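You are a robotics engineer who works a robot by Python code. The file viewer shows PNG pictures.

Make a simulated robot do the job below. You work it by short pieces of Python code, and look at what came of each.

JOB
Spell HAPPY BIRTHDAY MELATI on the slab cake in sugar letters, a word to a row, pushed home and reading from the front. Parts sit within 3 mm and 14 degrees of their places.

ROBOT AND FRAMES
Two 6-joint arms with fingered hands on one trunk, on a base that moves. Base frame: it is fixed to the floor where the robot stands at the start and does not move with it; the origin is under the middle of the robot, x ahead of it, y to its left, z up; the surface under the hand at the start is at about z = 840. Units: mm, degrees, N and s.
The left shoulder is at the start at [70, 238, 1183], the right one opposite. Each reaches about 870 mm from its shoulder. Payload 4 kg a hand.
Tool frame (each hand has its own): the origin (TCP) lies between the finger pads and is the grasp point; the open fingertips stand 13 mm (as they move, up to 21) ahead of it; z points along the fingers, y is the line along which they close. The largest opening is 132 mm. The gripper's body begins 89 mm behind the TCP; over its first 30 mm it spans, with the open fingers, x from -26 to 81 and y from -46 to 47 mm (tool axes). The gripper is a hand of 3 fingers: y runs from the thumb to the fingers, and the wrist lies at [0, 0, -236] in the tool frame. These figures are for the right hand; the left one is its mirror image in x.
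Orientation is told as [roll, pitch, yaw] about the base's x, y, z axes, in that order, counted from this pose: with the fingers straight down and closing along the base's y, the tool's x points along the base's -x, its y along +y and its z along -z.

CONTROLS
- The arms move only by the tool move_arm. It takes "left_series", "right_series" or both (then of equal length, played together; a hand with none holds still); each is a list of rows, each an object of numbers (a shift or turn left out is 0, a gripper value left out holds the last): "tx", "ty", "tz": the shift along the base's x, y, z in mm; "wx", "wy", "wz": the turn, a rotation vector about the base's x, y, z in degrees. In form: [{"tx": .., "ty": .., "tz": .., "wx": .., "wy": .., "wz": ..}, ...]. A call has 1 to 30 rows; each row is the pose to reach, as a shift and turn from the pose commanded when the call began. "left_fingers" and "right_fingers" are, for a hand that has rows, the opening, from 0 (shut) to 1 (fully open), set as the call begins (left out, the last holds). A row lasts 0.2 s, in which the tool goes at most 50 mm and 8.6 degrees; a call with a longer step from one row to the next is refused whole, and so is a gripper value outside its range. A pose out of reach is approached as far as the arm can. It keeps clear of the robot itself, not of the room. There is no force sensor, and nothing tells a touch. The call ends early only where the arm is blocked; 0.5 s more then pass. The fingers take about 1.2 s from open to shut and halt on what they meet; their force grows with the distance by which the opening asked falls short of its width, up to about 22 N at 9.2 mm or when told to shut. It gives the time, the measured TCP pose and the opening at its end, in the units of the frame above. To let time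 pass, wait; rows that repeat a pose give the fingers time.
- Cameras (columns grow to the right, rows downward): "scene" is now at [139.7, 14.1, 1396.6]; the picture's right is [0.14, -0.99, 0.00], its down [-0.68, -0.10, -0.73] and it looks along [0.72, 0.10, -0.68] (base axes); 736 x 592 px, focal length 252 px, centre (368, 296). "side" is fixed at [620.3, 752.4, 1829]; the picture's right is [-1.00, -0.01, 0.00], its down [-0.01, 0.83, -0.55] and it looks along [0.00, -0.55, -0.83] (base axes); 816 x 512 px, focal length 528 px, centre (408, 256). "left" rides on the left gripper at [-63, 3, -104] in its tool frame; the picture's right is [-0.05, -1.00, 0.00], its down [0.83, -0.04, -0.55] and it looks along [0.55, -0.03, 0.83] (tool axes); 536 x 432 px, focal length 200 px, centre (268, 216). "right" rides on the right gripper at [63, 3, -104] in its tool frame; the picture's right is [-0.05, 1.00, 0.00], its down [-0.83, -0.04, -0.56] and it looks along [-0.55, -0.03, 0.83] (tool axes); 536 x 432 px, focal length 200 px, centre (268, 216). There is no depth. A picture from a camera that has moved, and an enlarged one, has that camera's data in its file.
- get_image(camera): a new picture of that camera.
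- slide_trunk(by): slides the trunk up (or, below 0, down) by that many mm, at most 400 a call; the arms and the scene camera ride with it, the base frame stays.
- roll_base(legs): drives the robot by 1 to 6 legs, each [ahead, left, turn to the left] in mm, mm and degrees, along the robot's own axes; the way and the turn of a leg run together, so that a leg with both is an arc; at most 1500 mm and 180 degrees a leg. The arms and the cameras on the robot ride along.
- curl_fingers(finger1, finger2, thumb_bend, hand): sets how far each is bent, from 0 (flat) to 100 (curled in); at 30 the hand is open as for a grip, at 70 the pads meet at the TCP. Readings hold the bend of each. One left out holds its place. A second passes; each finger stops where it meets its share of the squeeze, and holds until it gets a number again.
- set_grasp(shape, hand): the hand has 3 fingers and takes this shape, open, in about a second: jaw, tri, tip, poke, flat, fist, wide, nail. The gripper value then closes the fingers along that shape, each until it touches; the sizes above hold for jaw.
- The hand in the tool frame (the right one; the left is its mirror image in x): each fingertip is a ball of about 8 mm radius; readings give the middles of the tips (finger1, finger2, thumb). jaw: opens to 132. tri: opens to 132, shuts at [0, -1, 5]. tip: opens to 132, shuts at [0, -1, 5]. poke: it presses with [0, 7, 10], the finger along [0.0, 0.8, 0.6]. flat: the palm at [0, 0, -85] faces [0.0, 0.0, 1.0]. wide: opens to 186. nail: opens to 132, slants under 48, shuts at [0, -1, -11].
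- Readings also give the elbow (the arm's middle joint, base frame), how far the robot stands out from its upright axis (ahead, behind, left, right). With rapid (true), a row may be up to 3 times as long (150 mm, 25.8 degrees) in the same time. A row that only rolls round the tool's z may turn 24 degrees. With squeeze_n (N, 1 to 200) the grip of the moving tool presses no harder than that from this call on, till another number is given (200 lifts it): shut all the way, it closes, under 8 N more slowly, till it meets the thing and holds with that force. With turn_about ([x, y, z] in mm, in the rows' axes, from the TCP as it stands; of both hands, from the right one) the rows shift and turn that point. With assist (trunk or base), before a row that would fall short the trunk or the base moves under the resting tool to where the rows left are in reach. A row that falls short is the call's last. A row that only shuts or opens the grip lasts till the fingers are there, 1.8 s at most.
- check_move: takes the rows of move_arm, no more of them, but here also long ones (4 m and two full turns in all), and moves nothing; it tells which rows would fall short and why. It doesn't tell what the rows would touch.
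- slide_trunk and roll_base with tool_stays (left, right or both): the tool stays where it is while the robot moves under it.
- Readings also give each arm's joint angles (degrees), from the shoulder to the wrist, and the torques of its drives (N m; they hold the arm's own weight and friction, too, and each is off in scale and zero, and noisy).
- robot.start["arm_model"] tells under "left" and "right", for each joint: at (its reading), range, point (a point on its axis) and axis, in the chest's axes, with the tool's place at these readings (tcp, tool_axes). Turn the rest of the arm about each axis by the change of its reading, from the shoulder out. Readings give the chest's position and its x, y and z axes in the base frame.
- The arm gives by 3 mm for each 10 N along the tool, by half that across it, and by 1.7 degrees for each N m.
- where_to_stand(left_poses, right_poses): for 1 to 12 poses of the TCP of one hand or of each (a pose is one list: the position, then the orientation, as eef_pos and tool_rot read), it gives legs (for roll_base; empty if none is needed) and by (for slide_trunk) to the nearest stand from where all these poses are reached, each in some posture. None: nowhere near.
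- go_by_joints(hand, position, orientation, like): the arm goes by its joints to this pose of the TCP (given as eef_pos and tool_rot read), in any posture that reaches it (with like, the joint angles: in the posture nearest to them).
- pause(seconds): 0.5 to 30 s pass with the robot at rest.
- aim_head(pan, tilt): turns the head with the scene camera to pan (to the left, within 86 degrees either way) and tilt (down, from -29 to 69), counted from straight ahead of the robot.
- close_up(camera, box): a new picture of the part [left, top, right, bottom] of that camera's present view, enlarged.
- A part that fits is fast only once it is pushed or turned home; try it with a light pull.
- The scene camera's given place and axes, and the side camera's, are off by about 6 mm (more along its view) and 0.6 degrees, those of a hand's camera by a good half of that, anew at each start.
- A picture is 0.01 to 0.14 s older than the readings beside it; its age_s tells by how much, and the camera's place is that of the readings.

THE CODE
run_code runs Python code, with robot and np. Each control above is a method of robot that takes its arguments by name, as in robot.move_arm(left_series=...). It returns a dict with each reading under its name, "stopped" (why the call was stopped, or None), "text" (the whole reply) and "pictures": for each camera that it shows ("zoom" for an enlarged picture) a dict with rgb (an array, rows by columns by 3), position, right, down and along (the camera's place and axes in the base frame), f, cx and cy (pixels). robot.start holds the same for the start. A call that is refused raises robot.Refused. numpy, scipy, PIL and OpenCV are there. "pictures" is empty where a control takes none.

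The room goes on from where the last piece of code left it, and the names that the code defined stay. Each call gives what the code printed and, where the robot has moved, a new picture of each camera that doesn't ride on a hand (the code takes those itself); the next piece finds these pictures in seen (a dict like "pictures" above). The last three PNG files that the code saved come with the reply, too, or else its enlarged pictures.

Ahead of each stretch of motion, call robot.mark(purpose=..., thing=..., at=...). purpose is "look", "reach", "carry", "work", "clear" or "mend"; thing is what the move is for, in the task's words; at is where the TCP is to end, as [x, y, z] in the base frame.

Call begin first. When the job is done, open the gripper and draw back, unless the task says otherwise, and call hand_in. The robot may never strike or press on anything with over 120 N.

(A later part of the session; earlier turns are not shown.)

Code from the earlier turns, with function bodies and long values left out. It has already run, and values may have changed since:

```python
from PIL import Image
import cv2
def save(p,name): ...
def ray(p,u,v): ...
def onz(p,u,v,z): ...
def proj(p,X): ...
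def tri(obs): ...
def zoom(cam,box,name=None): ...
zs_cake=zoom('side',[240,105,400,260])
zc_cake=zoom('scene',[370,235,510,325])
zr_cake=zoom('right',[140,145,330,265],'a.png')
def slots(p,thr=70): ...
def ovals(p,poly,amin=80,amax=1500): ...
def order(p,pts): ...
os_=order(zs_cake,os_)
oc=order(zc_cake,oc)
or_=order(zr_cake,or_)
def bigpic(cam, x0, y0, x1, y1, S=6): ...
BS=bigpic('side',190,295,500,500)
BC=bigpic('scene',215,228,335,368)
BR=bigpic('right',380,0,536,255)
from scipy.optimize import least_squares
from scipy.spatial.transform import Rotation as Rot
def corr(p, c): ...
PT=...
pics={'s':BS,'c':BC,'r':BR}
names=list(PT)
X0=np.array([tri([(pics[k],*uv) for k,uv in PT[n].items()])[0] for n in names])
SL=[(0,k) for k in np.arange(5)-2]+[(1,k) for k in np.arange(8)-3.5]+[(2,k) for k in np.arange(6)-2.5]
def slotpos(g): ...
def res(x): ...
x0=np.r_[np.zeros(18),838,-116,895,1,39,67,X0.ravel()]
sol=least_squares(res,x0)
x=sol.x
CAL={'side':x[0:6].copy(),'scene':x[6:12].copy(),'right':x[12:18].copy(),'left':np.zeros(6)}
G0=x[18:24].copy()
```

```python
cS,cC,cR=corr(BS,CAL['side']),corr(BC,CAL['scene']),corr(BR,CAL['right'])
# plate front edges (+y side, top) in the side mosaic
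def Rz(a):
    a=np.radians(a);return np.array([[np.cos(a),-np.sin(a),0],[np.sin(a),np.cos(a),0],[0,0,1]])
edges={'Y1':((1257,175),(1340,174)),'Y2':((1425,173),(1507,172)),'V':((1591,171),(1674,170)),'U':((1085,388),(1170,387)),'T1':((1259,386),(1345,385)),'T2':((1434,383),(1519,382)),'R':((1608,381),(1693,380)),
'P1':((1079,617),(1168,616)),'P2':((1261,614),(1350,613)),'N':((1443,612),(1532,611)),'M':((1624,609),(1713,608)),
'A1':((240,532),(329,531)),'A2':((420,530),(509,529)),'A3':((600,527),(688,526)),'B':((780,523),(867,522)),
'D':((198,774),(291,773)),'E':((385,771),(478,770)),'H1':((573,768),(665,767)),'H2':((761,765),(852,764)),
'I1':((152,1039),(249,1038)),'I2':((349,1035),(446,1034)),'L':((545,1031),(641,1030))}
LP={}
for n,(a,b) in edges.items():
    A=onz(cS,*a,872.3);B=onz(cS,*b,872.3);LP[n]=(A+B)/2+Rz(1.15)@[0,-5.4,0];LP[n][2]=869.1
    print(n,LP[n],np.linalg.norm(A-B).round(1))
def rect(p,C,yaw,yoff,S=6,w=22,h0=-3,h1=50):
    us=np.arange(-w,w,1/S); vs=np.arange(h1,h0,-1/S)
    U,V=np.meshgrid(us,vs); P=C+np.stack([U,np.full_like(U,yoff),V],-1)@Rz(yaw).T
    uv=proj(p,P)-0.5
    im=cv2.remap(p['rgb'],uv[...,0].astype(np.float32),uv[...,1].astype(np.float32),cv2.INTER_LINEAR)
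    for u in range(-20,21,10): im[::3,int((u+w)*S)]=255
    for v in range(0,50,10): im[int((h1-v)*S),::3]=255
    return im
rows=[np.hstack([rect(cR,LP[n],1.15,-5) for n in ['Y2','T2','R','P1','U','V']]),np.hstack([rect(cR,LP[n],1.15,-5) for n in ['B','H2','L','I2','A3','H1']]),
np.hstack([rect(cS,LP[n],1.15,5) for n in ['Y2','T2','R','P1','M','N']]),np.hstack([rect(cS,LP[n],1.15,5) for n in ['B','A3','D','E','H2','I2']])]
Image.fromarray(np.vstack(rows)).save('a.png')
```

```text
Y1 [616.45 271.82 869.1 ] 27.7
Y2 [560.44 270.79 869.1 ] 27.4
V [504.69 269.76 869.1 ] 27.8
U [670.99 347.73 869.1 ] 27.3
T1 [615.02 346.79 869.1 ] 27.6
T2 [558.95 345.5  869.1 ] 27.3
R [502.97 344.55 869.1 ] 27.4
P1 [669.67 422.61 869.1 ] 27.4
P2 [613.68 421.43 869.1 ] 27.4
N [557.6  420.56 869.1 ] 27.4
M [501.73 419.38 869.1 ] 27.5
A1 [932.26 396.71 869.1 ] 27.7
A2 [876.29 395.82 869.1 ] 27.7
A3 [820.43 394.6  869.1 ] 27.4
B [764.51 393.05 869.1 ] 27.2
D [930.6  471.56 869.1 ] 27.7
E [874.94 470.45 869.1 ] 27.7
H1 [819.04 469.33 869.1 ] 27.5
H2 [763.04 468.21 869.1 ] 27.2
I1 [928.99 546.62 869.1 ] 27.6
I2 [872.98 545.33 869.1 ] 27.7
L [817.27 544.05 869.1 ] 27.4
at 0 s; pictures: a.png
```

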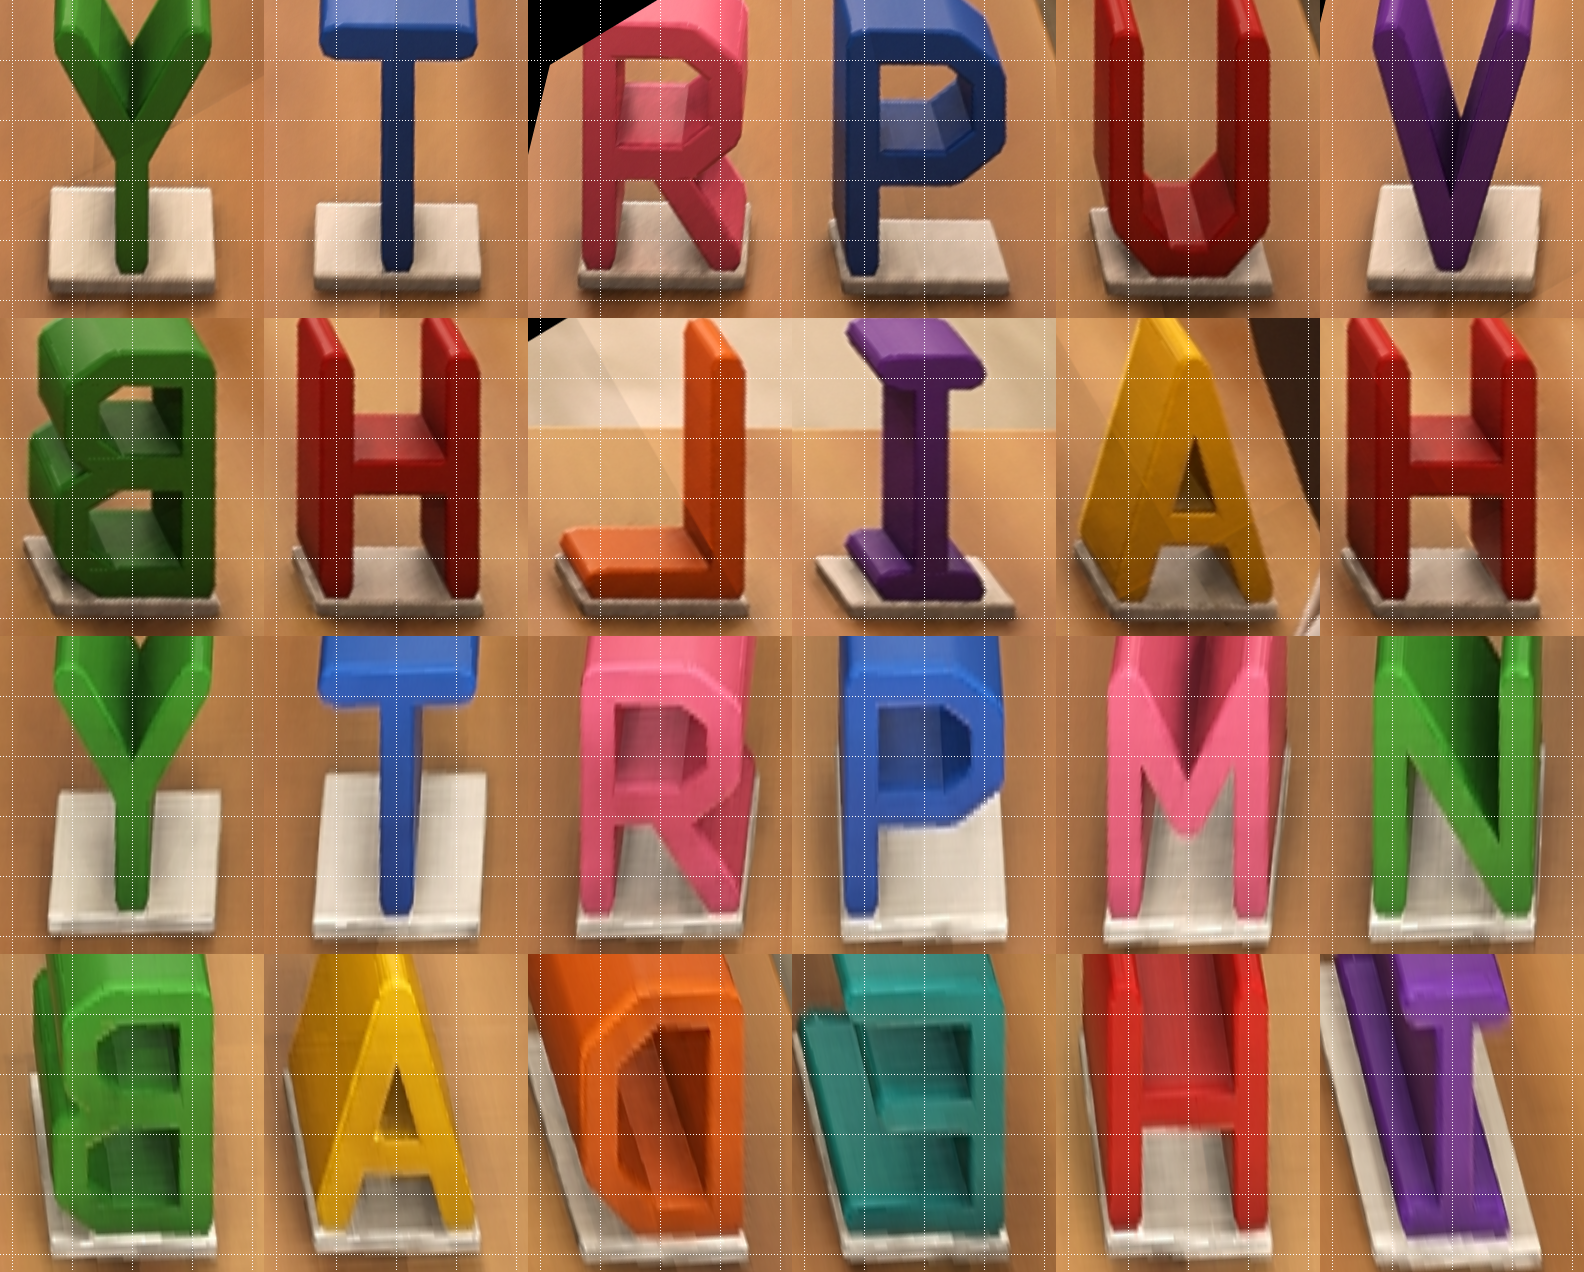

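```python
sp=robot.start['pictures']
pS,pC=corr(sp['side'],CAL['side']),corr(sp['scene'],CAL['scene'])
for uv in [(474,84),(527,511),(272,85),(192,511)]: print('side',uv,onz(pS,*uv,844))
for uv in [(122,364),(632,419),(533,262),(240,246)]: print('scene',uv,onz(pC,*uv,844))
for uv in [(243,460),(493,493)]: print('legs',uv,onz(pC,*uv,0))
print('estop',tri([(pS,556,367),(pC,339,561)]),'light',tri([(pS,545,300),(pC,416,576)]))
AM=robot.start['arm_model']
def fk(hand,q):
    m=AM[hand];R=np.eye(3);t=np.zeros(3);pts=[]
    for i in range(7):
        a=np.array(m['axis'][i]);p=np.array(m['point'][i]);pts.append(R@p+t)
        if np.linalg.norm(a)<.5: continue
        Ri=Rot.from_rotvec(a/np.linalg.norm(a)*np.radians(q[i]-m['at'][i])).as_matrix()
        t=t+R@(p-Ri@p);R=R@Ri
    return R@np.array(m['tcp'])+t,R@np.array(m['tool_axes']).T,pts
R0=np.diag([-1.,1,-1])
def toolR(rpy): return Rot.from_euler('xyz',rpy,degrees=True).as_matrix()@R0
picks=[list(LP[n]+[0,0,30])+[0,0,y] for n,y in [('A1',0),('I1',0),('M',0),('Y2',0),('B',0)]]
S0=slotpos(G0)
places=[list(S0[i]+[0,0,30])+[0,0,-90] for i in (0,4,5,12,13,18)]
r=robot.where_to_stand(left_poses=[[float(v) for v in p] for p in picks+places]);print(r)
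p=zoom('side',[490,260,700,430],'a.png')
p=zoom('scene',[100,340,640,592],'b.png')
```

```text
side (474, 84) [ 425.6  -499.93  844.  ]
side (527, 511) [410.2  613.29 844.  ]
side (272, 85) [1003.08 -490.11  844.  ]
side (192, 511) [977.67 615.11 844.  ]
scene (122, 364) [403.59 686.78 844.  ]
scene (632, 419) [ 426.03 -500.04  844.  ]
scene (533, 262) [1004.79 -490.71  844.  ]
scene (240, 246) [973.4  675.45 844.  ]
legs (243, 460) [413.38 672.13   0.  ]
legs (493, 493) [ 441.36 -488.59    0.  ]
estop (array([144.94, 118.98, 256.49]), [np.float64(0.2996023554185193), np.float64(0.2996023554184849)]) light (array([ 146.  , -118.9 ,  259.62]), [np.float64(0.295461324580846), np.float64(0.2954613245808776)])
{'stopped': None, 'text': 'legs: None\nby: None', 'legs': None, 'by': None, 'pictures': {}}
at 0 s; pictures: scene, side, a.png, b.png
```

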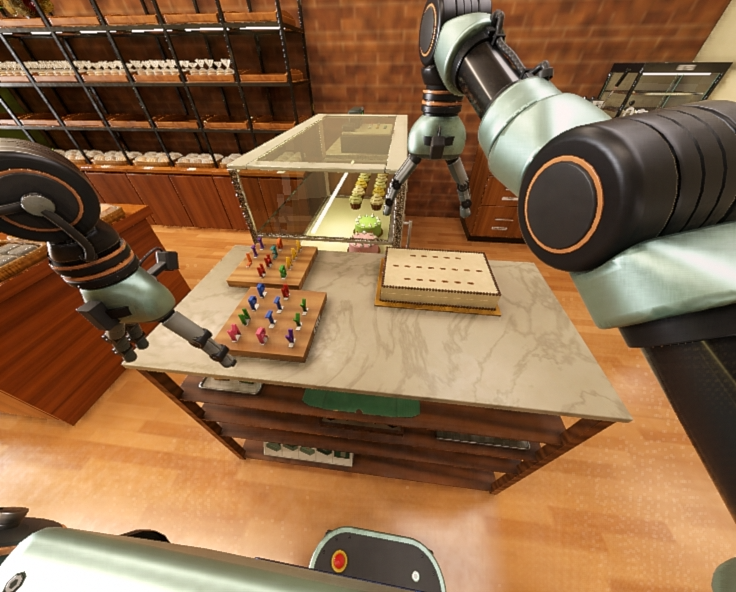

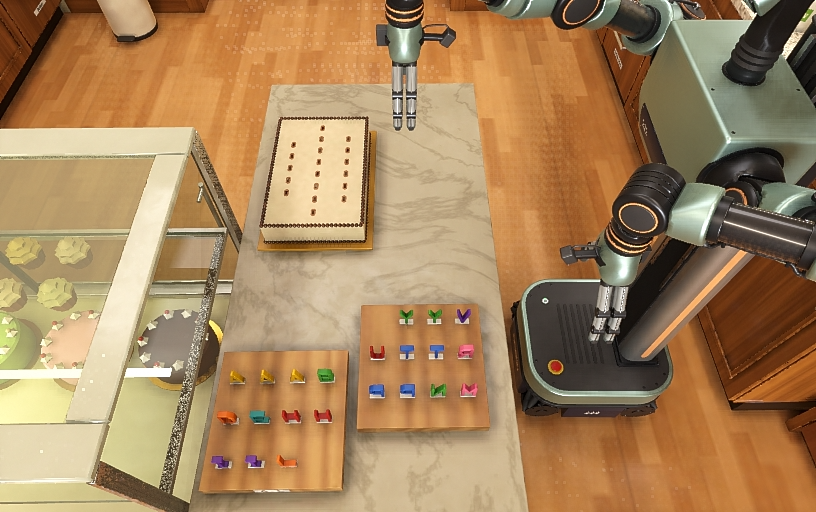

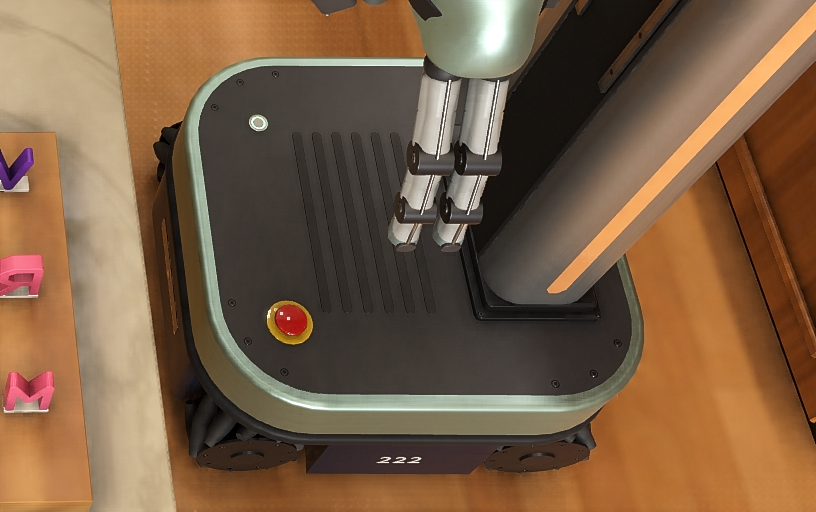

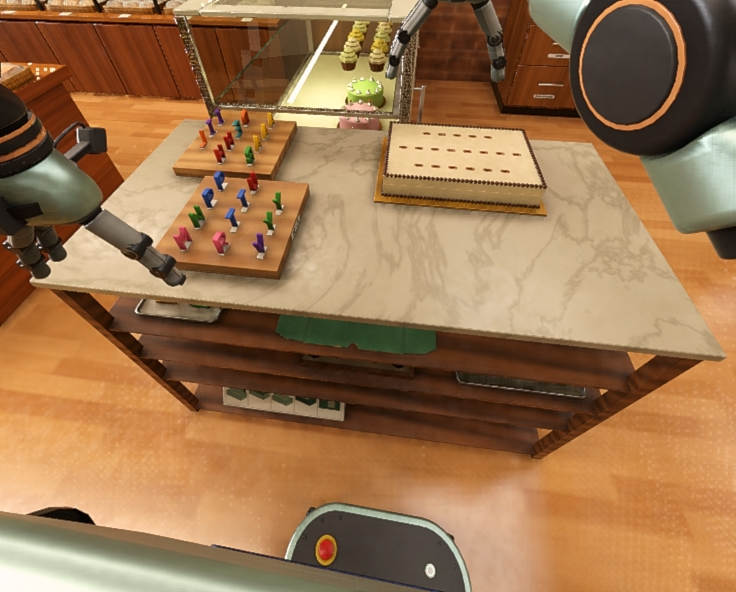

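```python
print('wheel hubs',onz(pS,540.9,411.1,75),onz(pS,635.5,411.1,75))
print('case top corner', tri([(pS,196,128),(pC,407,115)]), tri([(pS,196,128),(pC,406,168)]), tri([(pS,92,482),(pC,231,167)]))
def ik(hand,P,R,q0,it=40):
    m=AM[hand];q=np.array(q0,float);lo,hi=np.array(m['range']).T;idx=[0,1,3,4,5,6]
    for _ in range(it):
        Rc=np.eye(3);t=np.zeros(3);ax=[];pt=[]
        for i in idx:
            a=np.array(m['axis'][i]);a=a/np.linalg.norm(a);p=np.array(m['point'][i]);ax.append(Rc@a);pt.append(Rc@p+t)
            th=np.radians(q[i]-m['at'][i]);K=np.array([[0,-a[2],a[1]],[a[2],0,-a[0]],[-a[1],a[0],0]])
            Ri=np.eye(3)+np.sin(th)*K+(1-np.cos(th))*K@K
            t=t+Rc@(p-Ri@p);Rc=Rc@Ri
        p=Rc@np.array(m['tcp'])+t;Rt=Rc@np.array(m['tool_axes']).T
        e=np.r_[P-p,200*Rot.from_matrix(R@Rt.T).as_rotvec()]
        if np.linalg.norm(e)<0.05: break
        ax=np.array(ax);J=np.vstack([np.cross(ax,p-np.array(pt)).T,200*ax.T])
        dq=np.degrees(np.linalg.solve(J.T@J+25*np.eye(6),J.T@e));dq*=min(1,20/max(abs(dq).max(),1e-9))
        q[idx]+=dq;q[:6]=np.clip(q[:6],lo[:6],hi[:6])
    return q,np.linalg.norm(e)
def tochest(st,P,R):
    bx,by,h,z=st;Rb=Rz(h);c=np.array([bx,by,z])+Rb@[4.4,-1.5,0]
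    return Rb.T@(np.array(P)-c),Rb.T@R
def track(hand,st,poses,q0):
    q=np.array(q0,float);out=[]
    for P,yaw in poses:
        Pc,Rc=tochest(st,P,toolR([0,0,yaw]));q,e=ik(hand,Pc,Rc,q);out.append((q.copy(),e,Rz(st[2])@(fk(hand,q)[2][3]+[4.4,-1.5,0])+[st[0],st[1],st[3]]))
    return out
def show(st,dz=30):
    Pst=Rz(st[2])@np.array([313,325,0])+[st[0],st[1],st[3]-97]
    seq=[('start',Pst,st[2])]+[(n,LP[n]+[0,0,dz],0) for n in ['M','Y2','P1','I1','A1','B']]+[(str(i),S0[i]+[0,0,dz],-90) for i in (5,0,4,12,18,13)]
    for (n,_,_),(q,e,el) in zip(seq,track('left',st,[s[1:] for s in seq],AM['left']['at'])): print(n,q.round(0),round(e,1),el.round(0))
for st in [(150,250,-90,1182),(130,300,-60,1182),(130,300,-60,1300)]:
    print(st);show(st)
```

```text
wheel hubs [164.55 202.    75.  ] [-152.55  200.68   75.  ]
case top corner (array([ 969.48,   60.93, 1259.28]), [np.float64(51.33704644988125), np.float64(51.33704644988147)]) (array([1003.77,   19.46, 1155.39]), [np.float64(3.0576743317745096), np.float64(3.057674331774565)]) (array([1003.31,  619.81, 1138.76]), [np.float64(5.604822444447497), np.float64(5.604822444447367)])
(150, 250, -90, 1182)
start [ 15. 127.   0. 136. -52.  77. -54.] 0.0 [ 640.  202. 1377.]
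M [ 61.  87.   0. 144. -60. 115.  74.] 533.8 [ 705.  149. 1202.]
Y2 [ 80.  87.   0. 144. -54. 115.  81.] 462.2 [ 705.  157. 1210.]
P1 [152. 107.   0. 138.  65. 115. 120.] 281.6 [ 691.  249. 1114.]
I1 [116. 125.   0.  22. 155.  97. 235.] 74.4 [ 647.  357. 1130.]
A1 [170.  90.   0.  53.  87.  89. 217.] 149.0 [ 705.  208. 1189.]
B [158. 101.   0. 115.  97. 104. 155.] 272.4 [ 699.  229. 1137.]
5 [163.  94.   0. 144.  88. 114.  74.] 518.8 [ 704.  214. 1169.]
0 [163.  93.   0. 144.  89. 115.  43.] 578.8 [ 705.  212. 1176.]
4 [163.  92.   0. 144.  87. 115.  17.] 701.9 [ 705.  211. 1179.]
12 [162.  92.   0. 144.  85. 115.  -4.] 731.2 [ 705.  211. 1179.]
18 [158.  92.   0. 144.  83. 115. -16.] 689.6 [ 705.  211. 1182.]
13 [162.  92.   0. 144.  87. 115.  -6.] 514.1 [ 705.  211. 1180.]
(130, 300, -60, 1182)
start [ 15. 127.   0. 136. -52.  77. -54.] 0.0 [ 579.  503. 1377.]
M [ -3.  87.   0. 144. -95. 102.  45.] 225.8 [ 661.  490. 1165.]
Y2 [ -13.   84.    0.  144. -101.   92.   30.] 61.1 [ 656.  496. 1143.]
P1 [ -19.   84.    0.  144. -100.   96.   27.] 215.4 [ 654.  500. 1141.]
I1 [-21.  84.   0. 126. -99.  92.   7.] 434.8 [ 653.  501. 1140.]
A1 [ -4.  85.   0.  66. -94.  85. -55.] 66.2 [ 659.  491. 1152.]
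B [-19.  88.   0. 119. -99.  78.  -1.] 221.0 [ 659.  494. 1164.]
5 [  52.   29.    0.   67. -160.  115. -133.] 35.5 [ 624.  225. 1036.]
0 [  75.   24.    0.   28. -164.  103. -141.] 82.1 [ 626.  167. 1136.]
4 [  76.   13.    0.   28. -163.  101. -136.] 147.9 [ 586.  122. 1136.]
12 [  76.    7.    0.   28. -164.  101. -128.] 142.5 [ 560.  101. 1136.]
18 [  76.    5.    0.   28. -164.  102. -124.] 98.0 [ 551.   94. 1136.]
13 [  50.   21.    0.   76. -163.  115. -126.] 65.1 [ 593.  197. 1013.]
(130, 300, -60, 1300)
start [ 15. 127.   0. 136. -52.  77. -54.] 0.0 [ 579.  503. 1495.]
M [ -48.   85.    0.  144. -122.   79.   36.] 117.8 [ 644.  517. 1259.]
Y2 [ -42.   85.    0.  141. -118.   69.   20.] 63.3 [ 646.  513. 1259.]
P1 [ -50.   85.    0.  137. -104.   63.    3.] 267.4 [ 643.  518. 1259.]
I1 [-49.  83.   0.  92. -92.  46. -35.] 322.2 [ 641.  522. 1254.]
A1 [-13.  78.   0.  57. -93.  73. -64.] 0.0 [ 648.  500. 1230.]
B [ -32.   77.    0.  112. -106.   68.  -13.] 183.3 [ 632.  523. 1222.]
5 [  43.   27.    0.   62. -159.  107. -133.] 0.0 [ 604.  242. 1112.]
0 [  66.   23.    0.   22. -164.   90. -141.] 71.0 [ 617.  171. 1211.]
4 [  69.   12.    0.   22. -163.   91. -135.] 153.5 [ 581.  127. 1219.]
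12 [  70.    7.    0.   22. -164.   90. -127.] 150.7 [ 556.  106. 1220.]
18 [  69.    5.    0.   22. -164.   90. -124.] 101.2 [ 546.  101. 1215.]
13 [  39.   20.    0.   71. -164.  111. -127.] 0.0 [ 570.  223. 1087.]
at 0 s; pictures: none, as the robot has not moved
```

```python
def zero_model(hand):
    m=AM[hand];R=np.eye(3);t=np.zeros(3);ax=[];pt=[]
    for i in range(7):
        a=np.array(m['axis'][i]);p=np.array(m['point'][i]);pt.append(R@p+t);ax.append(R@a)
        if np.linalg.norm(a)<.5: continue
        Ri=Rot.from_rotvec(a/np.linalg.norm(a)*np.radians(-m['at'][i])).as_matrix()
        t=t+R@(p-Ri@p);R=R@Ri
    return np.array(ax),np.array(pt),R@np.array(m['tcp'])+t,R@np.array(m['tool_axes']).T
for h in ('left','right'):
    for a in zero_model(h): print(a)
```

```text
[[ 0. -1. -0.]
 [ 1.  0.  0.]
 [ 0.  0.  0.]
 [ 0. -1. -0.]
 [-0. -0.  1.]
 [ 0. -1. -0.]
 [-0. -0.  1.]]
[[  67.2   166.3     0.8 ]
 [  67.2   236.1     0.9 ]
 [  67.41  236.23  -95.35]
 [  97.94  236.54 -319.62]
 [  68.33  236.62 -420.66]
 [  68.88  236.81 -635.17]
 [  68.97  236.96 -690.17]]
[  69.43  237.18 -871.47]
[[-0.  1.  0.]
 [ 1.  0.  0.]
 [ 0.  0. -1.]]
[[ 0. -1. -0.]
 [-1.  0. -0.]
 [ 0.  0.  0.]
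 [-0. -1. -0.]
 [ 0.  0. -1.]
 [ 0. -1. -0.]
 [ 0.  0. -1.]]
[[  67.2  -169.4     0.4 ]
 [  67.19 -239.2     0.31]
 [  67.44 -239.05  -95.85]
 [  97.91 -238.82 -320.18]
 [  68.22 -238.65 -421.2 ]
 [  68.76 -238.41 -635.68]
 [  68.91 -238.32 -690.68]]
[  69.3  -238.09 -872.08]
[[ 0.  1.  0.]
 [ 1. -0.  0.]
 [ 0.  0. -1.]]
at 0 s; pictures: none, as the robot has not moved
```

```python
L1=np.hypot(30.3,320.5);L2=np.hypot(30.3,315.6);A1_=np.arctan2(30.3,320.5);A2_=np.arctan2(30.3,315.6)
def Ry_(a): c,s=np.cos(a),np.sin(a);return np.array([[c,0,-s],[0,1,0],[s,0,c]])   # about -y
def Rx_(a): c,s=np.cos(a),np.sin(a);return np.array([[1,0,0],[0,c,-s],[0,s,c]])
def aik(hand,Pc,Rc):
    # chest frame; returns all solutions with their margin to the limits (deg) and the slack of reach (mm)
    W=Pc-Rc[:,2]*236.3
    if hand=='left': w=W-[67.2,236.1,0.9]; Rm=Rc
    else:
        M=np.diag([1,-1,1.]); w=M@(W-[67.2,-239.2,0.3]); Rm=M@Rc@np.diag([-1,1,1.])
    d=np.linalg.norm(w);c=(d*d-L1*L1-L2*L2)/(2*L1*L2)
    if abs(c)>1: return []
    q4=np.arccos(c)+A1_+A2_
    v=np.array([30.3,0,-320.5])+Ry_(q4)@[-30.3,0,-315.6]
    s=w[1]/-v[2]
    if abs(s)>1: return []
    out=[]
    for q2 in (np.arcsin(s),np.pi-np.arcsin(s)):
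        u=Rx_(q2)@v;q1=np.arctan2(w[2],w[0])-np.arctan2(u[2],u[0]);q1=(q1+np.radians(128))%(2*np.pi)-np.radians(128)
        Rw=(Ry_(q1)@Rx_(q2)@Ry_(q4)).T@Rm@np.array([[0,1,0],[1,0,0],[0,0,-1.]]).T
        a=np.arctan2(-Rw[1,2],-Rw[0,2]);b=np.arccos(np.clip(Rw[2,2],-1,1));c7=np.arctan2(-Rw[2,1],Rw[2,0])
        for q5,q6,q7 in ((a,b,c7),(a+np.pi,-b,c7+np.pi)):
            q=np.degrees([q1,q2,0,q4,(q5+np.pi)%(2*np.pi)-np.pi,q6,(q7+np.pi)%(2*np.pi)-np.pi])
            mg=min(q[0]+66,170-q[0],q[1]+23,147-q[1],144-q[3],164-abs(q[4]),115-abs(q[5]))
            out.append((q,mg,L1+L2-d))
    return out
for h in('left','right'):
    for q,m,s in aik(h,np.array(AM[h]['tcp']),np.array(AM[h]['tool_axes']).T): print(h,q,m,s)
def reach(hand,st,P,R,mg=4,sl=6):
    Pc,Rc=tochest(st,P,R);return [q for q,m,s in aik(hand,Pc,Rc) if m>mg and s>sl]
def basex(h,clear=20):
    a=np.radians(h);return 413-clear-(233*abs(np.cos(a))+203*abs(np.sin(a)))
WORD='HAPPYBIRTHDAYMELATI'
NEED=[n for n in LP if n[0] in WORD]
import itertools
for hand,hs in (('left',[0,-15,-30,-45,-60,-75,-90]),('right',[0,30,45,60,75,90])):
  for h in hs:
    best=[]
    for by in range(-300,500,25):
        L=set();Sx=set()
        for z in (1130,1200,1280,1360,1440,1490):
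            st=(basex(h),by,h,z)
            L|={n for n in NEED if n not in L and reach(hand,st,LP[n]+[0,0,28],R0)}
            Sx|={i for i in range(19) if i not in Sx and reach(hand,st,S0[i]+[0,0,28],R0)}
        npair=sum(min(sum(n[0]==c for n in L),sum(WORD[i]==c for i in Sx)) for c in set(WORD))
        best.append((npair,by,len(L),len(Sx)))
    print(hand,h,round(basex(h)),sorted(best)[::-1][:3])
```

```text
left [ 44.39  51.73   0.   136.64 -70.35 143.35 -17.42] -28.354307869238994 347.6250553830071
left [  44.39   51.73    0.    136.64  109.65 -143.35  162.58] -28.354307869238994 347.6250553830071
left [ 15.51 128.27   0.   136.64 -51.6   75.38 -53.83] 7.363382760180713 347.6250553830071
left [ 15.51 128.27   0.   136.64 128.4  -75.38 126.17] 7.363382760180713 347.6250553830071
right [ 103.86  -19.65    0.     19.91 -174.49  122.66  112.1 ] -10.4933694602488 1.9814453094653572
right [ 103.86  -19.65    0.     19.91    5.51 -122.66  -67.9 ] -7.66287954420757 1.9814453094653572
right [-55.18 199.65   0.    19.91  11.38 102.85 108.93] -52.653869048235975 1.9814453094653572
right [ -55.18  199.65    0.     19.91 -168.62 -102.85  -71.07] -52.653869048235975 1.9814453094653572
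left 0 160 [(5, -300, 7, 14), (4, -150, 9, 7), (4, -175, 9, 9)]
left -15 115 [(6, -50, 11, 9), (6, -75, 11, 10), (6, -100, 10, 11)]
left -30 90 [(7, 0, 12, 11), (7, -25, 11, 11), (7, -50, 11, 12)]
left -45 85 [(7, 100, 13, 11), (6, 175, 15, 7), (6, 150, 14, 8)]
left -60 101 [(7, 250, 16, 8), (6, 275, 16, 7), (6, 225, 12, 9)]
left -75 137 [(8, 350, 13, 9), (6, 375, 13, 7), (6, 300, 8, 13)]
left -90 190 [(8, 175, 8, 16), (6, 225, 6, 19), (6, 150, 7, 15)]
right 0 160 [(1, 475, 6, 4), (1, 450, 4, 5), (0, 425, 2, 6)]
right 30 90 [(7, 325, 12, 11), (6, 400, 14, 8), (6, 375, 12, 9)]
right 45 85 [(10, 175, 11, 18), (10, 150, 10, 19), (9, 275, 13, 12)]
right 60 101 [(10, 125, 13, 12), (9, 100, 11, 14), (9, 75, 11, 15)]
right 75 137 [(7, 300, 17, 7), (7, 225, 19, 7), (7, -100, 9, 10)]
right 90 190 [(12, 200, 17, 12), (12, 175, 18, 13), (11, 250, 16, 12)]
at 0 s; pictures: none, as the robot has not moved
```

```python
def wristok(hand,st,P,zt,mg=4,sl=8):
    # vectorised test for tool directions zt (n,3) at points P (n,3)
    bx,by,h,z=st;Rb=Rz(h);c=np.array([bx,by,z])+Rb@[4.4,-1.5,0]
    Pc=(P-c)@Rb;Z=zt@Rb;W=Pc-236.3*Z
    if hand=='left': w=W-[67.2,236.1,0.9]
    else: w=(W-[67.2,-239.2,0.3])*[1,-1,1];Z=Z*[1,-1,1]
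    d=np.linalg.norm(w,axis=-1);cc=(d*d-L1*L1-L2*L2)/(2*L1*L2);ok=(L1+L2-d>sl)&(cc>-1)
    q4=np.arccos(np.clip(cc,-1,1))+A1_+A2_;c4,s4=np.cos(q4),np.sin(q4)
    vx=30.3-30.3*c4+315.6*s4;vz=-320.5-30.3*s4-315.6*c4
    s=w[...,1]/-vz;ok&=(abs(s)<0.97)&(np.degrees(q4)<144-mg);res=[]
    for q2 in (np.arcsin(np.clip(s,-1,1)),np.pi-np.arcsin(np.clip(s,-1,1))):
        c2,s2=np.cos(q2),np.sin(q2);q1=np.arctan2(w[...,2],w[...,0])-np.arctan2(vz*c2,vx);q1=(q1+np.radians(128))%(2*np.pi)-np.radians(128)
        fx,fy,fz=s4,c4*s2,-c4*c2;c1,s1=np.cos(q1),np.sin(q1);F=np.stack([c1*fx-s1*fz,fy,s1*fx+c1*fz],-1)
        q6=np.degrees(np.arccos(np.clip((F*Z).sum(-1),-1,1)));Q1,Q2=np.degrees(q1),np.degrees(q2)
        res.append(ok&(Q1>-66+mg)&(Q1<170-mg)&(Q2>-23+mg)&(Q2<147-mg)&(q6<115-mg))
    return res
from scipy.optimize import linear_sum_assignment
LPa=np.array([LP[n] for n in NEED]);sgn=np.array([1 if n[0]<='L' else -1 for n in NEED])
same=np.array([[n[0]==c for c in WORD] for n in NEED])
def feas(hand,st,ths,flip=False):
    t=np.radians(np.array(ths,float))
    zt=np.stack([np.sin(t),0*t,-np.cos(t)],-1)
    P=LPa[:,None,:]+[0,0,28]+0*zt[None];Z=zt[None]+0*P
    a=[x&y for x,y in zip(wristok(hand,st,P,Z),wristok(hand,st,P+[0,0,50],Z))];a=a[0]|a[1]
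    b={}
    for s in(1,-1):
        zs=zt@Rz(90*s).T;P=S0[:,None,:]+[0,0,28]+0*zs[None];Z=zs[None]+0*P
        bb=[x&y for x,y in zip(wristok(hand,st,P,Z),wristok(hand,st,P+[0,0,50],Z))];b[s]=bb[0]|bb[1]
    B=np.array([b[s]|(b[-s]&(flip and n[0] in 'AHIMTY')) for s,n in zip(sgn,NEED)])
    return a,B
def count(F):
    F=F&same;r,c=linear_sum_assignment(-F.astype(int));return int(F[r,c].sum())
ZS=range(1100,1491,30)
for ths in ([0],range(-15,16,5),range(-30,31,5)):
  print(list(ths))
  for hand,hs in (('left',[0,-15,-30,-45,-60,-75,-90]),('right',[30,45,60,75,90])):
    for h in hs:
        best=[]
        for by in range(-300,500,25):
            fs=[feas(hand,(basex(h),by,h,z),ths) for z in ZS]
            one=max((count((a[:,None,:]&B).any(-1)),z) for (a,B),z in zip(fs,ZS))
            a=np.any([f[0] for f in fs],0);B=np.any([f[1] for f in fs],0)
            best.append((count((a[:,None,:]&B).any(-1)),one,by))
        print(' ',hand,h,sorted(best)[::-1][:2])
```

```text
[0]
  left 0 [(5, (3, 1370), -300), (4, (2, 1460), -225)]
  left -15 [(5, (2, 1490), -225), (5, (2, 1460), -250)]
  left -30 [(4, (2, 1340), 25), (4, (2, 1280), 75)]
  left -45 [(4, (1, 1460), 100), (4, (1, 1340), 200)]
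  left -60 [(3, (0, 1490), 300), (2, (1, 1430), 275)]
  left -75 [(3, (1, 1490), 0), (3, (1, 1460), -25)]
  left -90 [(4, (0, 1490), 175), (3, (2, 1340), 250)]
  right 30 [(6, (2, 1370), 375), (6, (2, 1310), 300)]
  right 45 [(8, (3, 1490), 175), (8, (3, 1490), 100)]
  right 60 [(6, (3, 1490), 0), (6, (3, 1460), -50)]
  right 75 [(4, (2, 1220), 275), (3, (2, 1310), 250)]
  right 90 [(8, (3, 1460), 175), (7, (2, 1490), 150)]
[-15, -10, -5, 0, 5, 10, 15]
  left 0 [(6, (3, 1370), -225), (6, (3, 1370), -250)]
  left -15 [(8, (2, 1460), -150), (7, (2, 1490), -175)]
  left -30 [(8, (3, 1310), 75), (8, (3, 1310), 50)]
  left -45 [(8, (4, 1310), 200), (6, (3, 1370), 175)]
  left -60 [(7, (1, 1460), 300), (7, (1, 1460), 275)]
  left -75 [(7, (0, 1490), 425), (7, (0, 1490), 400)]
  left -90 [(6, (1, 1430), 150), (5, (2, 1370), 200)]
  right 30 [(9, (4, 1400), 325), (9, (4, 1370), 375)]
  right 45 [(13, (5, 1490), 225), (13, (4, 1490), 250)]
  right 60 [(9, (5, 1460), 25), (8, (5, 1460), 0)]
  right 75 [(10, (2, 1400), 300), (9, (3, 1310), 275)]
  right 90 [(15, (7, 1490), 200), (13, (7, 1460), 175)]
[-30, -25, -20, -15, -10, -5, 0, 5, 10, 15, 20, 25, 30]
  left 0 [(6, (4, 1370), -275), (6, (4, 1370), -300)]
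  left -15 [(8, (3, 1370), -100), (8, (3, 1370), -125)]
  left -30 [(9, (3, 1340), 50), (9, (3, 1310), 75)]
  left -45 [(9, (4, 1310), 200), (8, (3, 1370), 175)]
  left -60 [(9, (2, 1430), 275), (8, (2, 1400), 300)]
  left -75 [(10, (1, 1490), 425), (10, (1, 1490), 400)]
  left -90 [(11, (3, 1430), 125), (10, (2, 1310), 150)]
  right 30 [(12, (4, 1430), 200), (11, (5, 1310), 325)]
  right 45 [(16, (5, 1490), 225), (15, (7, 1310), 200)]
  right 60 [(12, (5, 1490), 25), (11, (6, 1460), -25)]
  right 75 [(14, (2, 1400), 300), (11, (4, 1310), 275)]
  right 90 [(17, (9, 1460), 175), (17, (8, 1490), 200)]
at 0 s; pictures: none, as the robot has not moved
```

```python
xs=np.arange(-700,800,5);ys=np.arange(-900,500,5);XX,YY=np.meshgrid(xs,ys,indexing='ij')
ims=[]
for z in (1080,1130,1180,1240,1300,1360,1420,1490):
    P=np.stack([XX,YY,0*XX+920.],-1);Z=0*P+[0,0,-1]
    a,b=wristok('right',(0,0,0,z),P,Z,mg=2,sl=4)
    im=np.full(XX.shape+(3,),255,np.uint8);im[a]=(120,200,120);im[b]=(120,120,230);im[a&b]=(60,150,150)
    im[(XX%100==0)|(YY%100==0)]//=2; im[(XX==0)|(YY==0)]=0
    im=im[::-1,::-1].copy();cv2.putText(im,str(z),(5,15),0,.5,(255,0,0))
    ims.append(cv2.resize(im,None,fx=1.5,fy=1.5,interpolation=cv2.INTER_NEAREST))
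Image.fromarray(np.vstack([np.hstack(ims[:4]),np.hstack(ims[4:])])).save('a.png')
```

```text
at 0 s; pictures: a.png
```

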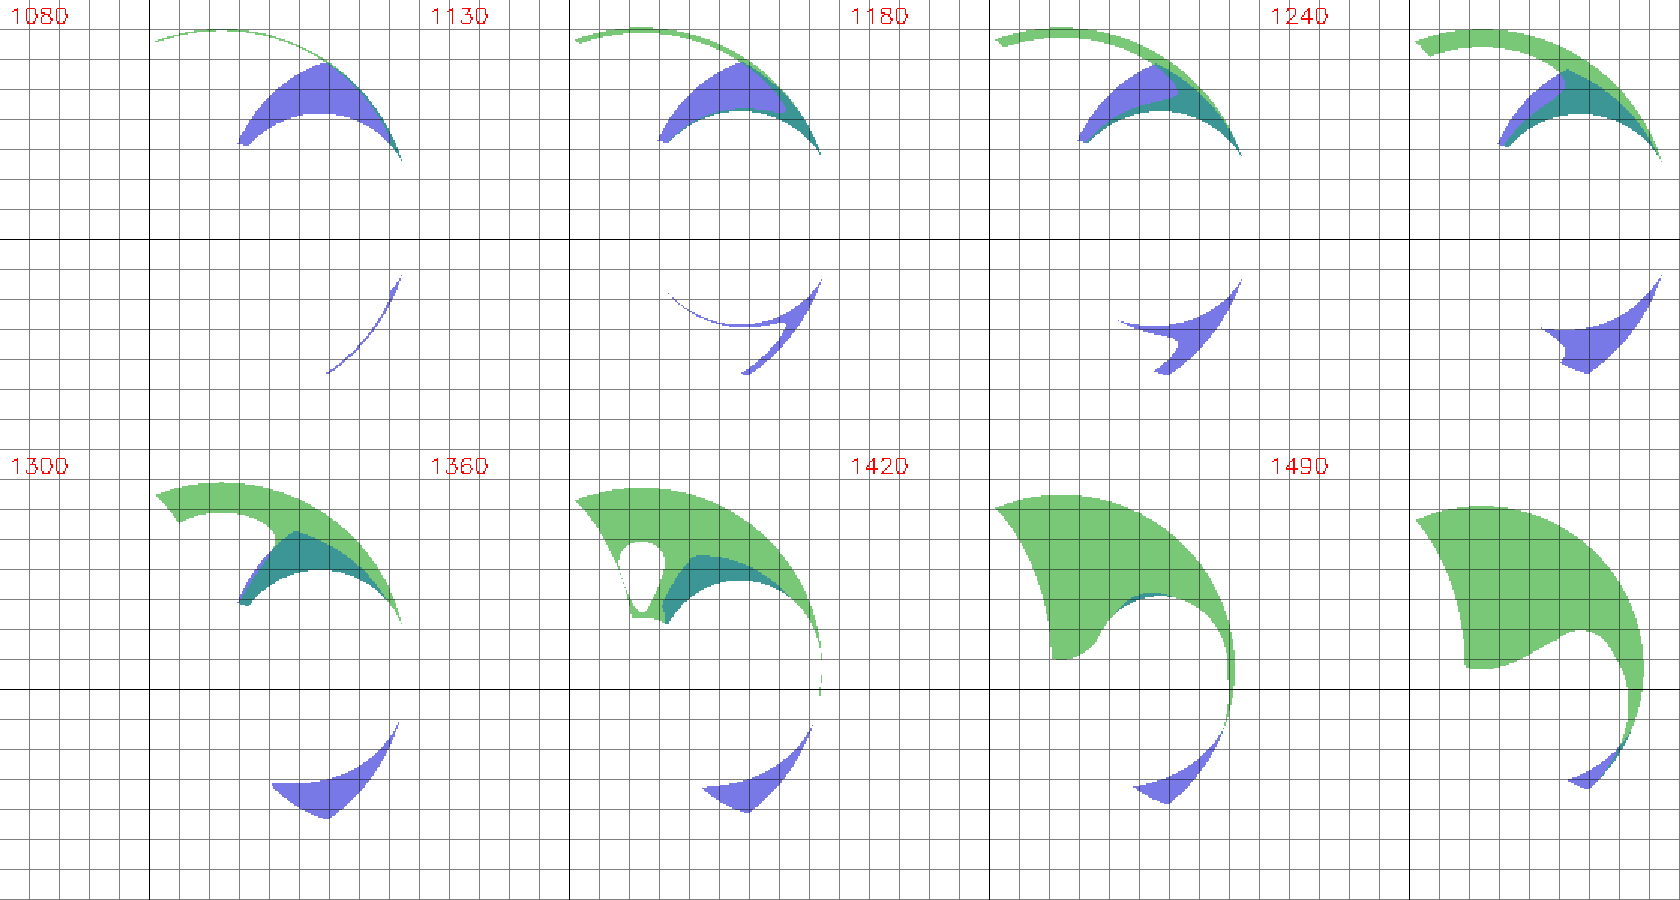

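```python
p=zoom('scene',[110,330,380,520],'a.png')
pb=zoom('scene',[420,370,660,530],'b.png')
pl=zoom('left',[0,0,536,130],'c.png')
pa=p
```

```text
at 0 s; pictures: a.png, b.png, c.png
```

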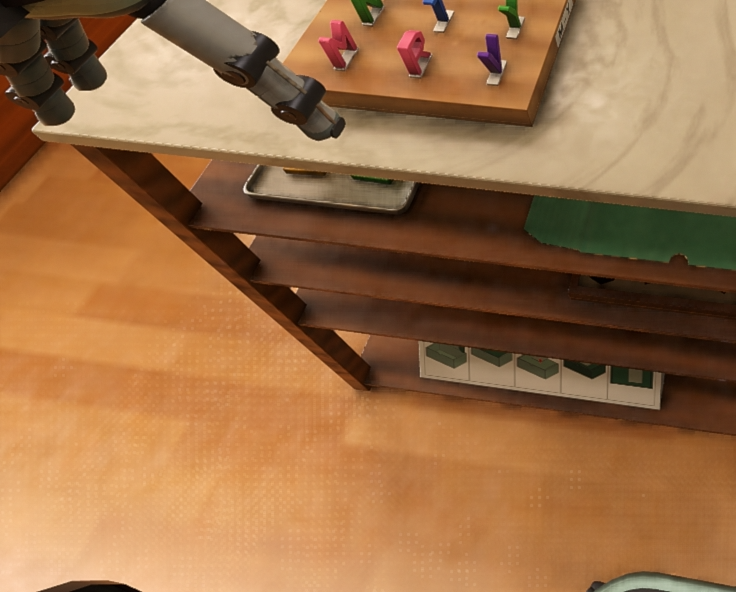

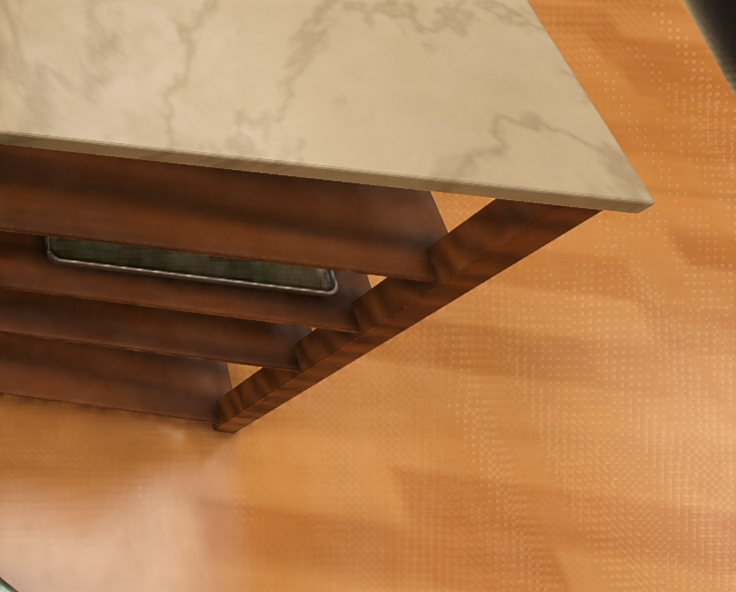

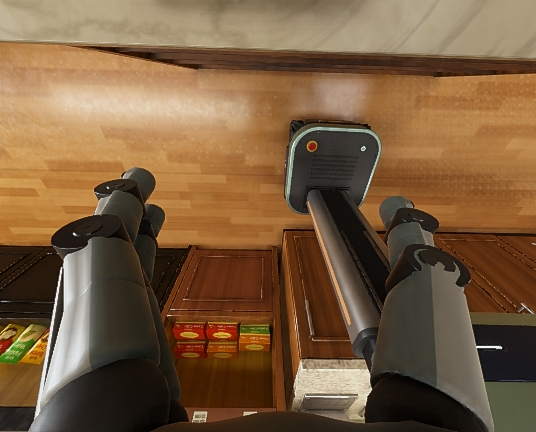

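```python
p1=zoom('side',[400,0,816,260],'a.png')
p2=zoom('left',[0,200,536,432],'b.png')
p3=zoom('right',[0,0,268,432],'c.png')
for uv in [(450,10),(590,30),(620,120),(640,170),(680,350),(735,408),(816,410)]: print(uv,onz(pS,*uv,0))
pL=robot.start['pictures']['left']
for uv in [(283,230),(380,230),(470,230),(0,247),(190,245),(280,245),(198,69),(432,75)]: print('L',uv,onz(pL,*uv,0))
```

```text
(450, 10) [  360.46 -2259.31     0.  ]
(590, 30) [ -450.62 -2064.48     0.  ]
(620, 120) [ -457.57 -1300.23     0.  ]
(640, 170) [-476.35 -960.08    0.  ]
(680, 350) [-406.49  -53.05    0.  ]
(735, 408) [-537.73  164.77    0.  ]
(816, 410) [-819.89  170.65   -0.  ]
L (283, 230) [-536.48  168.8     0.  ]
L (380, 230) [-498.88 -558.17    0.  ]
L (470, 230) [ -463.95 -1233.55     0.  ]
L (0, 247) [-822.89 2401.98    0.  ]
L (190, 245) [-723.65  889.42    0.  ]
L (280, 245) [-686.98  178.42    0.  ]
L (198, 69) [412.21 667.01   0.  ]
L (432, 75) [ 448.23 -465.12    0.  ]
at 0 s; pictures: a.png, b.png, c.png
```

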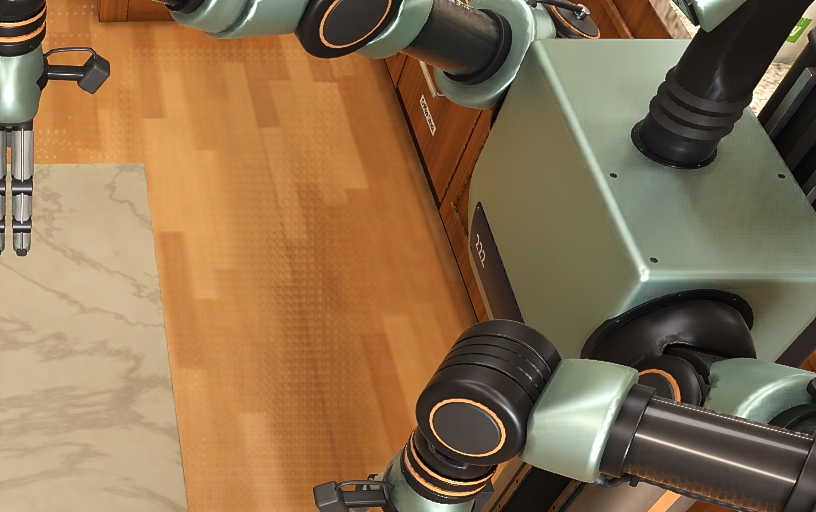

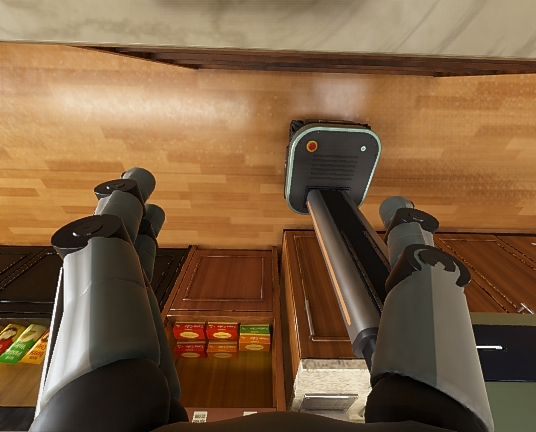

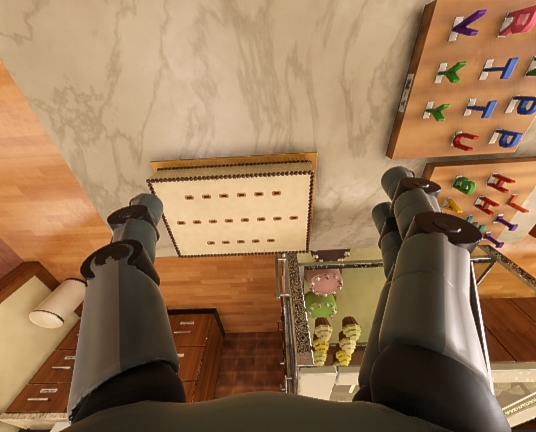

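```python
HD=91.1
def railx(y): return 200-0.0192*y
def interval(P,zt,ztr,zs,mg=4,sl=10):
    out=[]
    for by in range(-900,400,10):
        PP=np.array([[P[0]+dx,P[1]+dy,z] for dx in(-6,6) for dy in (-6,6) for z in zs]);Z=0*PP+zt
        if wristok('right',(railx(by),by,HD,ztr),PP,Z,mg,sl)[0].all(): out.append(by)
    if not out: return None
    segs=np.split(out,np.where(np.diff(out)>10)[0]+1)
    return [(int(s[0]),int(s[-1])) for s in segs]
def zl(th,yaw=0): return Rz(yaw)@np.array([np.sin(np.radians(th)),0,-np.cos(np.radians(th))])
for ztr in (1400,1430,1460,1485):
    print(ztr)
    for n,th in [('A1',0),('A1',10),('E',0),('H1',0),('H2',0),('P1',0),('Y1',0),('Y2',0),('M',0)]:
        print('  ',n,th,interval(LP[n],zl(th),ztr,[890,950,1010]))
    for i,th in [(0,0),(0,10),(5,0),(5,10),(13,0),(13,10)]:
        print('  slot',i,th,interval(S0[i],zl(th,90),ztr,[928,970,1015]))
p=zoom('scene',[395,0,545,125],'a.png')
p=zoom('side',[90,120,260,500],'b.png')
```

```text
1400
   A1 0 None
   A1 10 [(0, 10)]
   E 0 [(50, 70)]
   H1 0 [(-10, 60)]
   H2 0 [(-60, 50)]
   P1 0 [(-160, 20)]
   Y1 0 [(-330, -280), (-190, -100)]
   Y2 0 [(-350, -320), (-110, -60)]
   M 0 [(-210, -180)]
  slot 0 0 [(-470, -430)]
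  slot 0 10 [(-510, -470)]
  slot 5 0 [(-480, -390)]
  slot 5 10 [(-520, -430)]
  slot 13 0 [(-570, -430)]
  slot 13 10 [(-610, -470)]
1430
   A1 0 None
   A1 10 [(30, 30)]
   E 0 [(80, 90)]
   H1 0 [(10, 70)]
   H2 0 [(-40, 70)]
   P1 0 [(-140, 40)]
   Y1 0 [(-310, -90)]
   Y2 0 [(-330, -260), (-140, -40)]
   M 0 [(-190, -140), (120, 140)]
  slot 0 0 [(-450, -410)]
  slot 0 10 [(-490, -450)]
  slot 5 0 [(-470, -380)]
  slot 5 10 [(-510, -410)]
  slot 13 0 [(-560, -420)]
  slot 13 10 [(-600, -460)]
1460
   A1 0 None
   A1 10 None
   E 0 [(110, 110)]
   H1 0 [(40, 100)]
   H2 0 [(-20, 90)]
   P1 0 [(-120, 60)]
   Y1 0 [(-300, -60)]
   Y2 0 [(-310, -10)]
   M 0 [(-170, -70), (70, 170)]
  slot 0 0 [(-420, -390)]
  slot 0 10 [(-460, -430)]
  slot 5 0 [(-440, -360)]
  slot 5 10 [(-480, -390)]
  slot 13 0 [(-540, -400)]
  slot 13 10 [(-580, -440)]
1485
   A1 0 None
   A1 10 None
   E 0 [(140, 140)]
   H1 0 [(60, 120)]
   H2 0 [(10, 110)]
   P1 0 [(-100, 80)]
   Y1 0 [(-280, -40)]
   Y2 0 [(-300, 20)]
   M 0 [(-160, 210)]
  slot 0 0 [(-400, -370)]
  slot 0 10 [(-440, -410)]
  slot 5 0 [(-420, -340)]
  slot 5 10 [(-460, -370)]
  slot 13 0 [(-520, -380)]
  slot 13 10 [(-560, -420)]
at 0 s; pictures: a.png, b.png
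```

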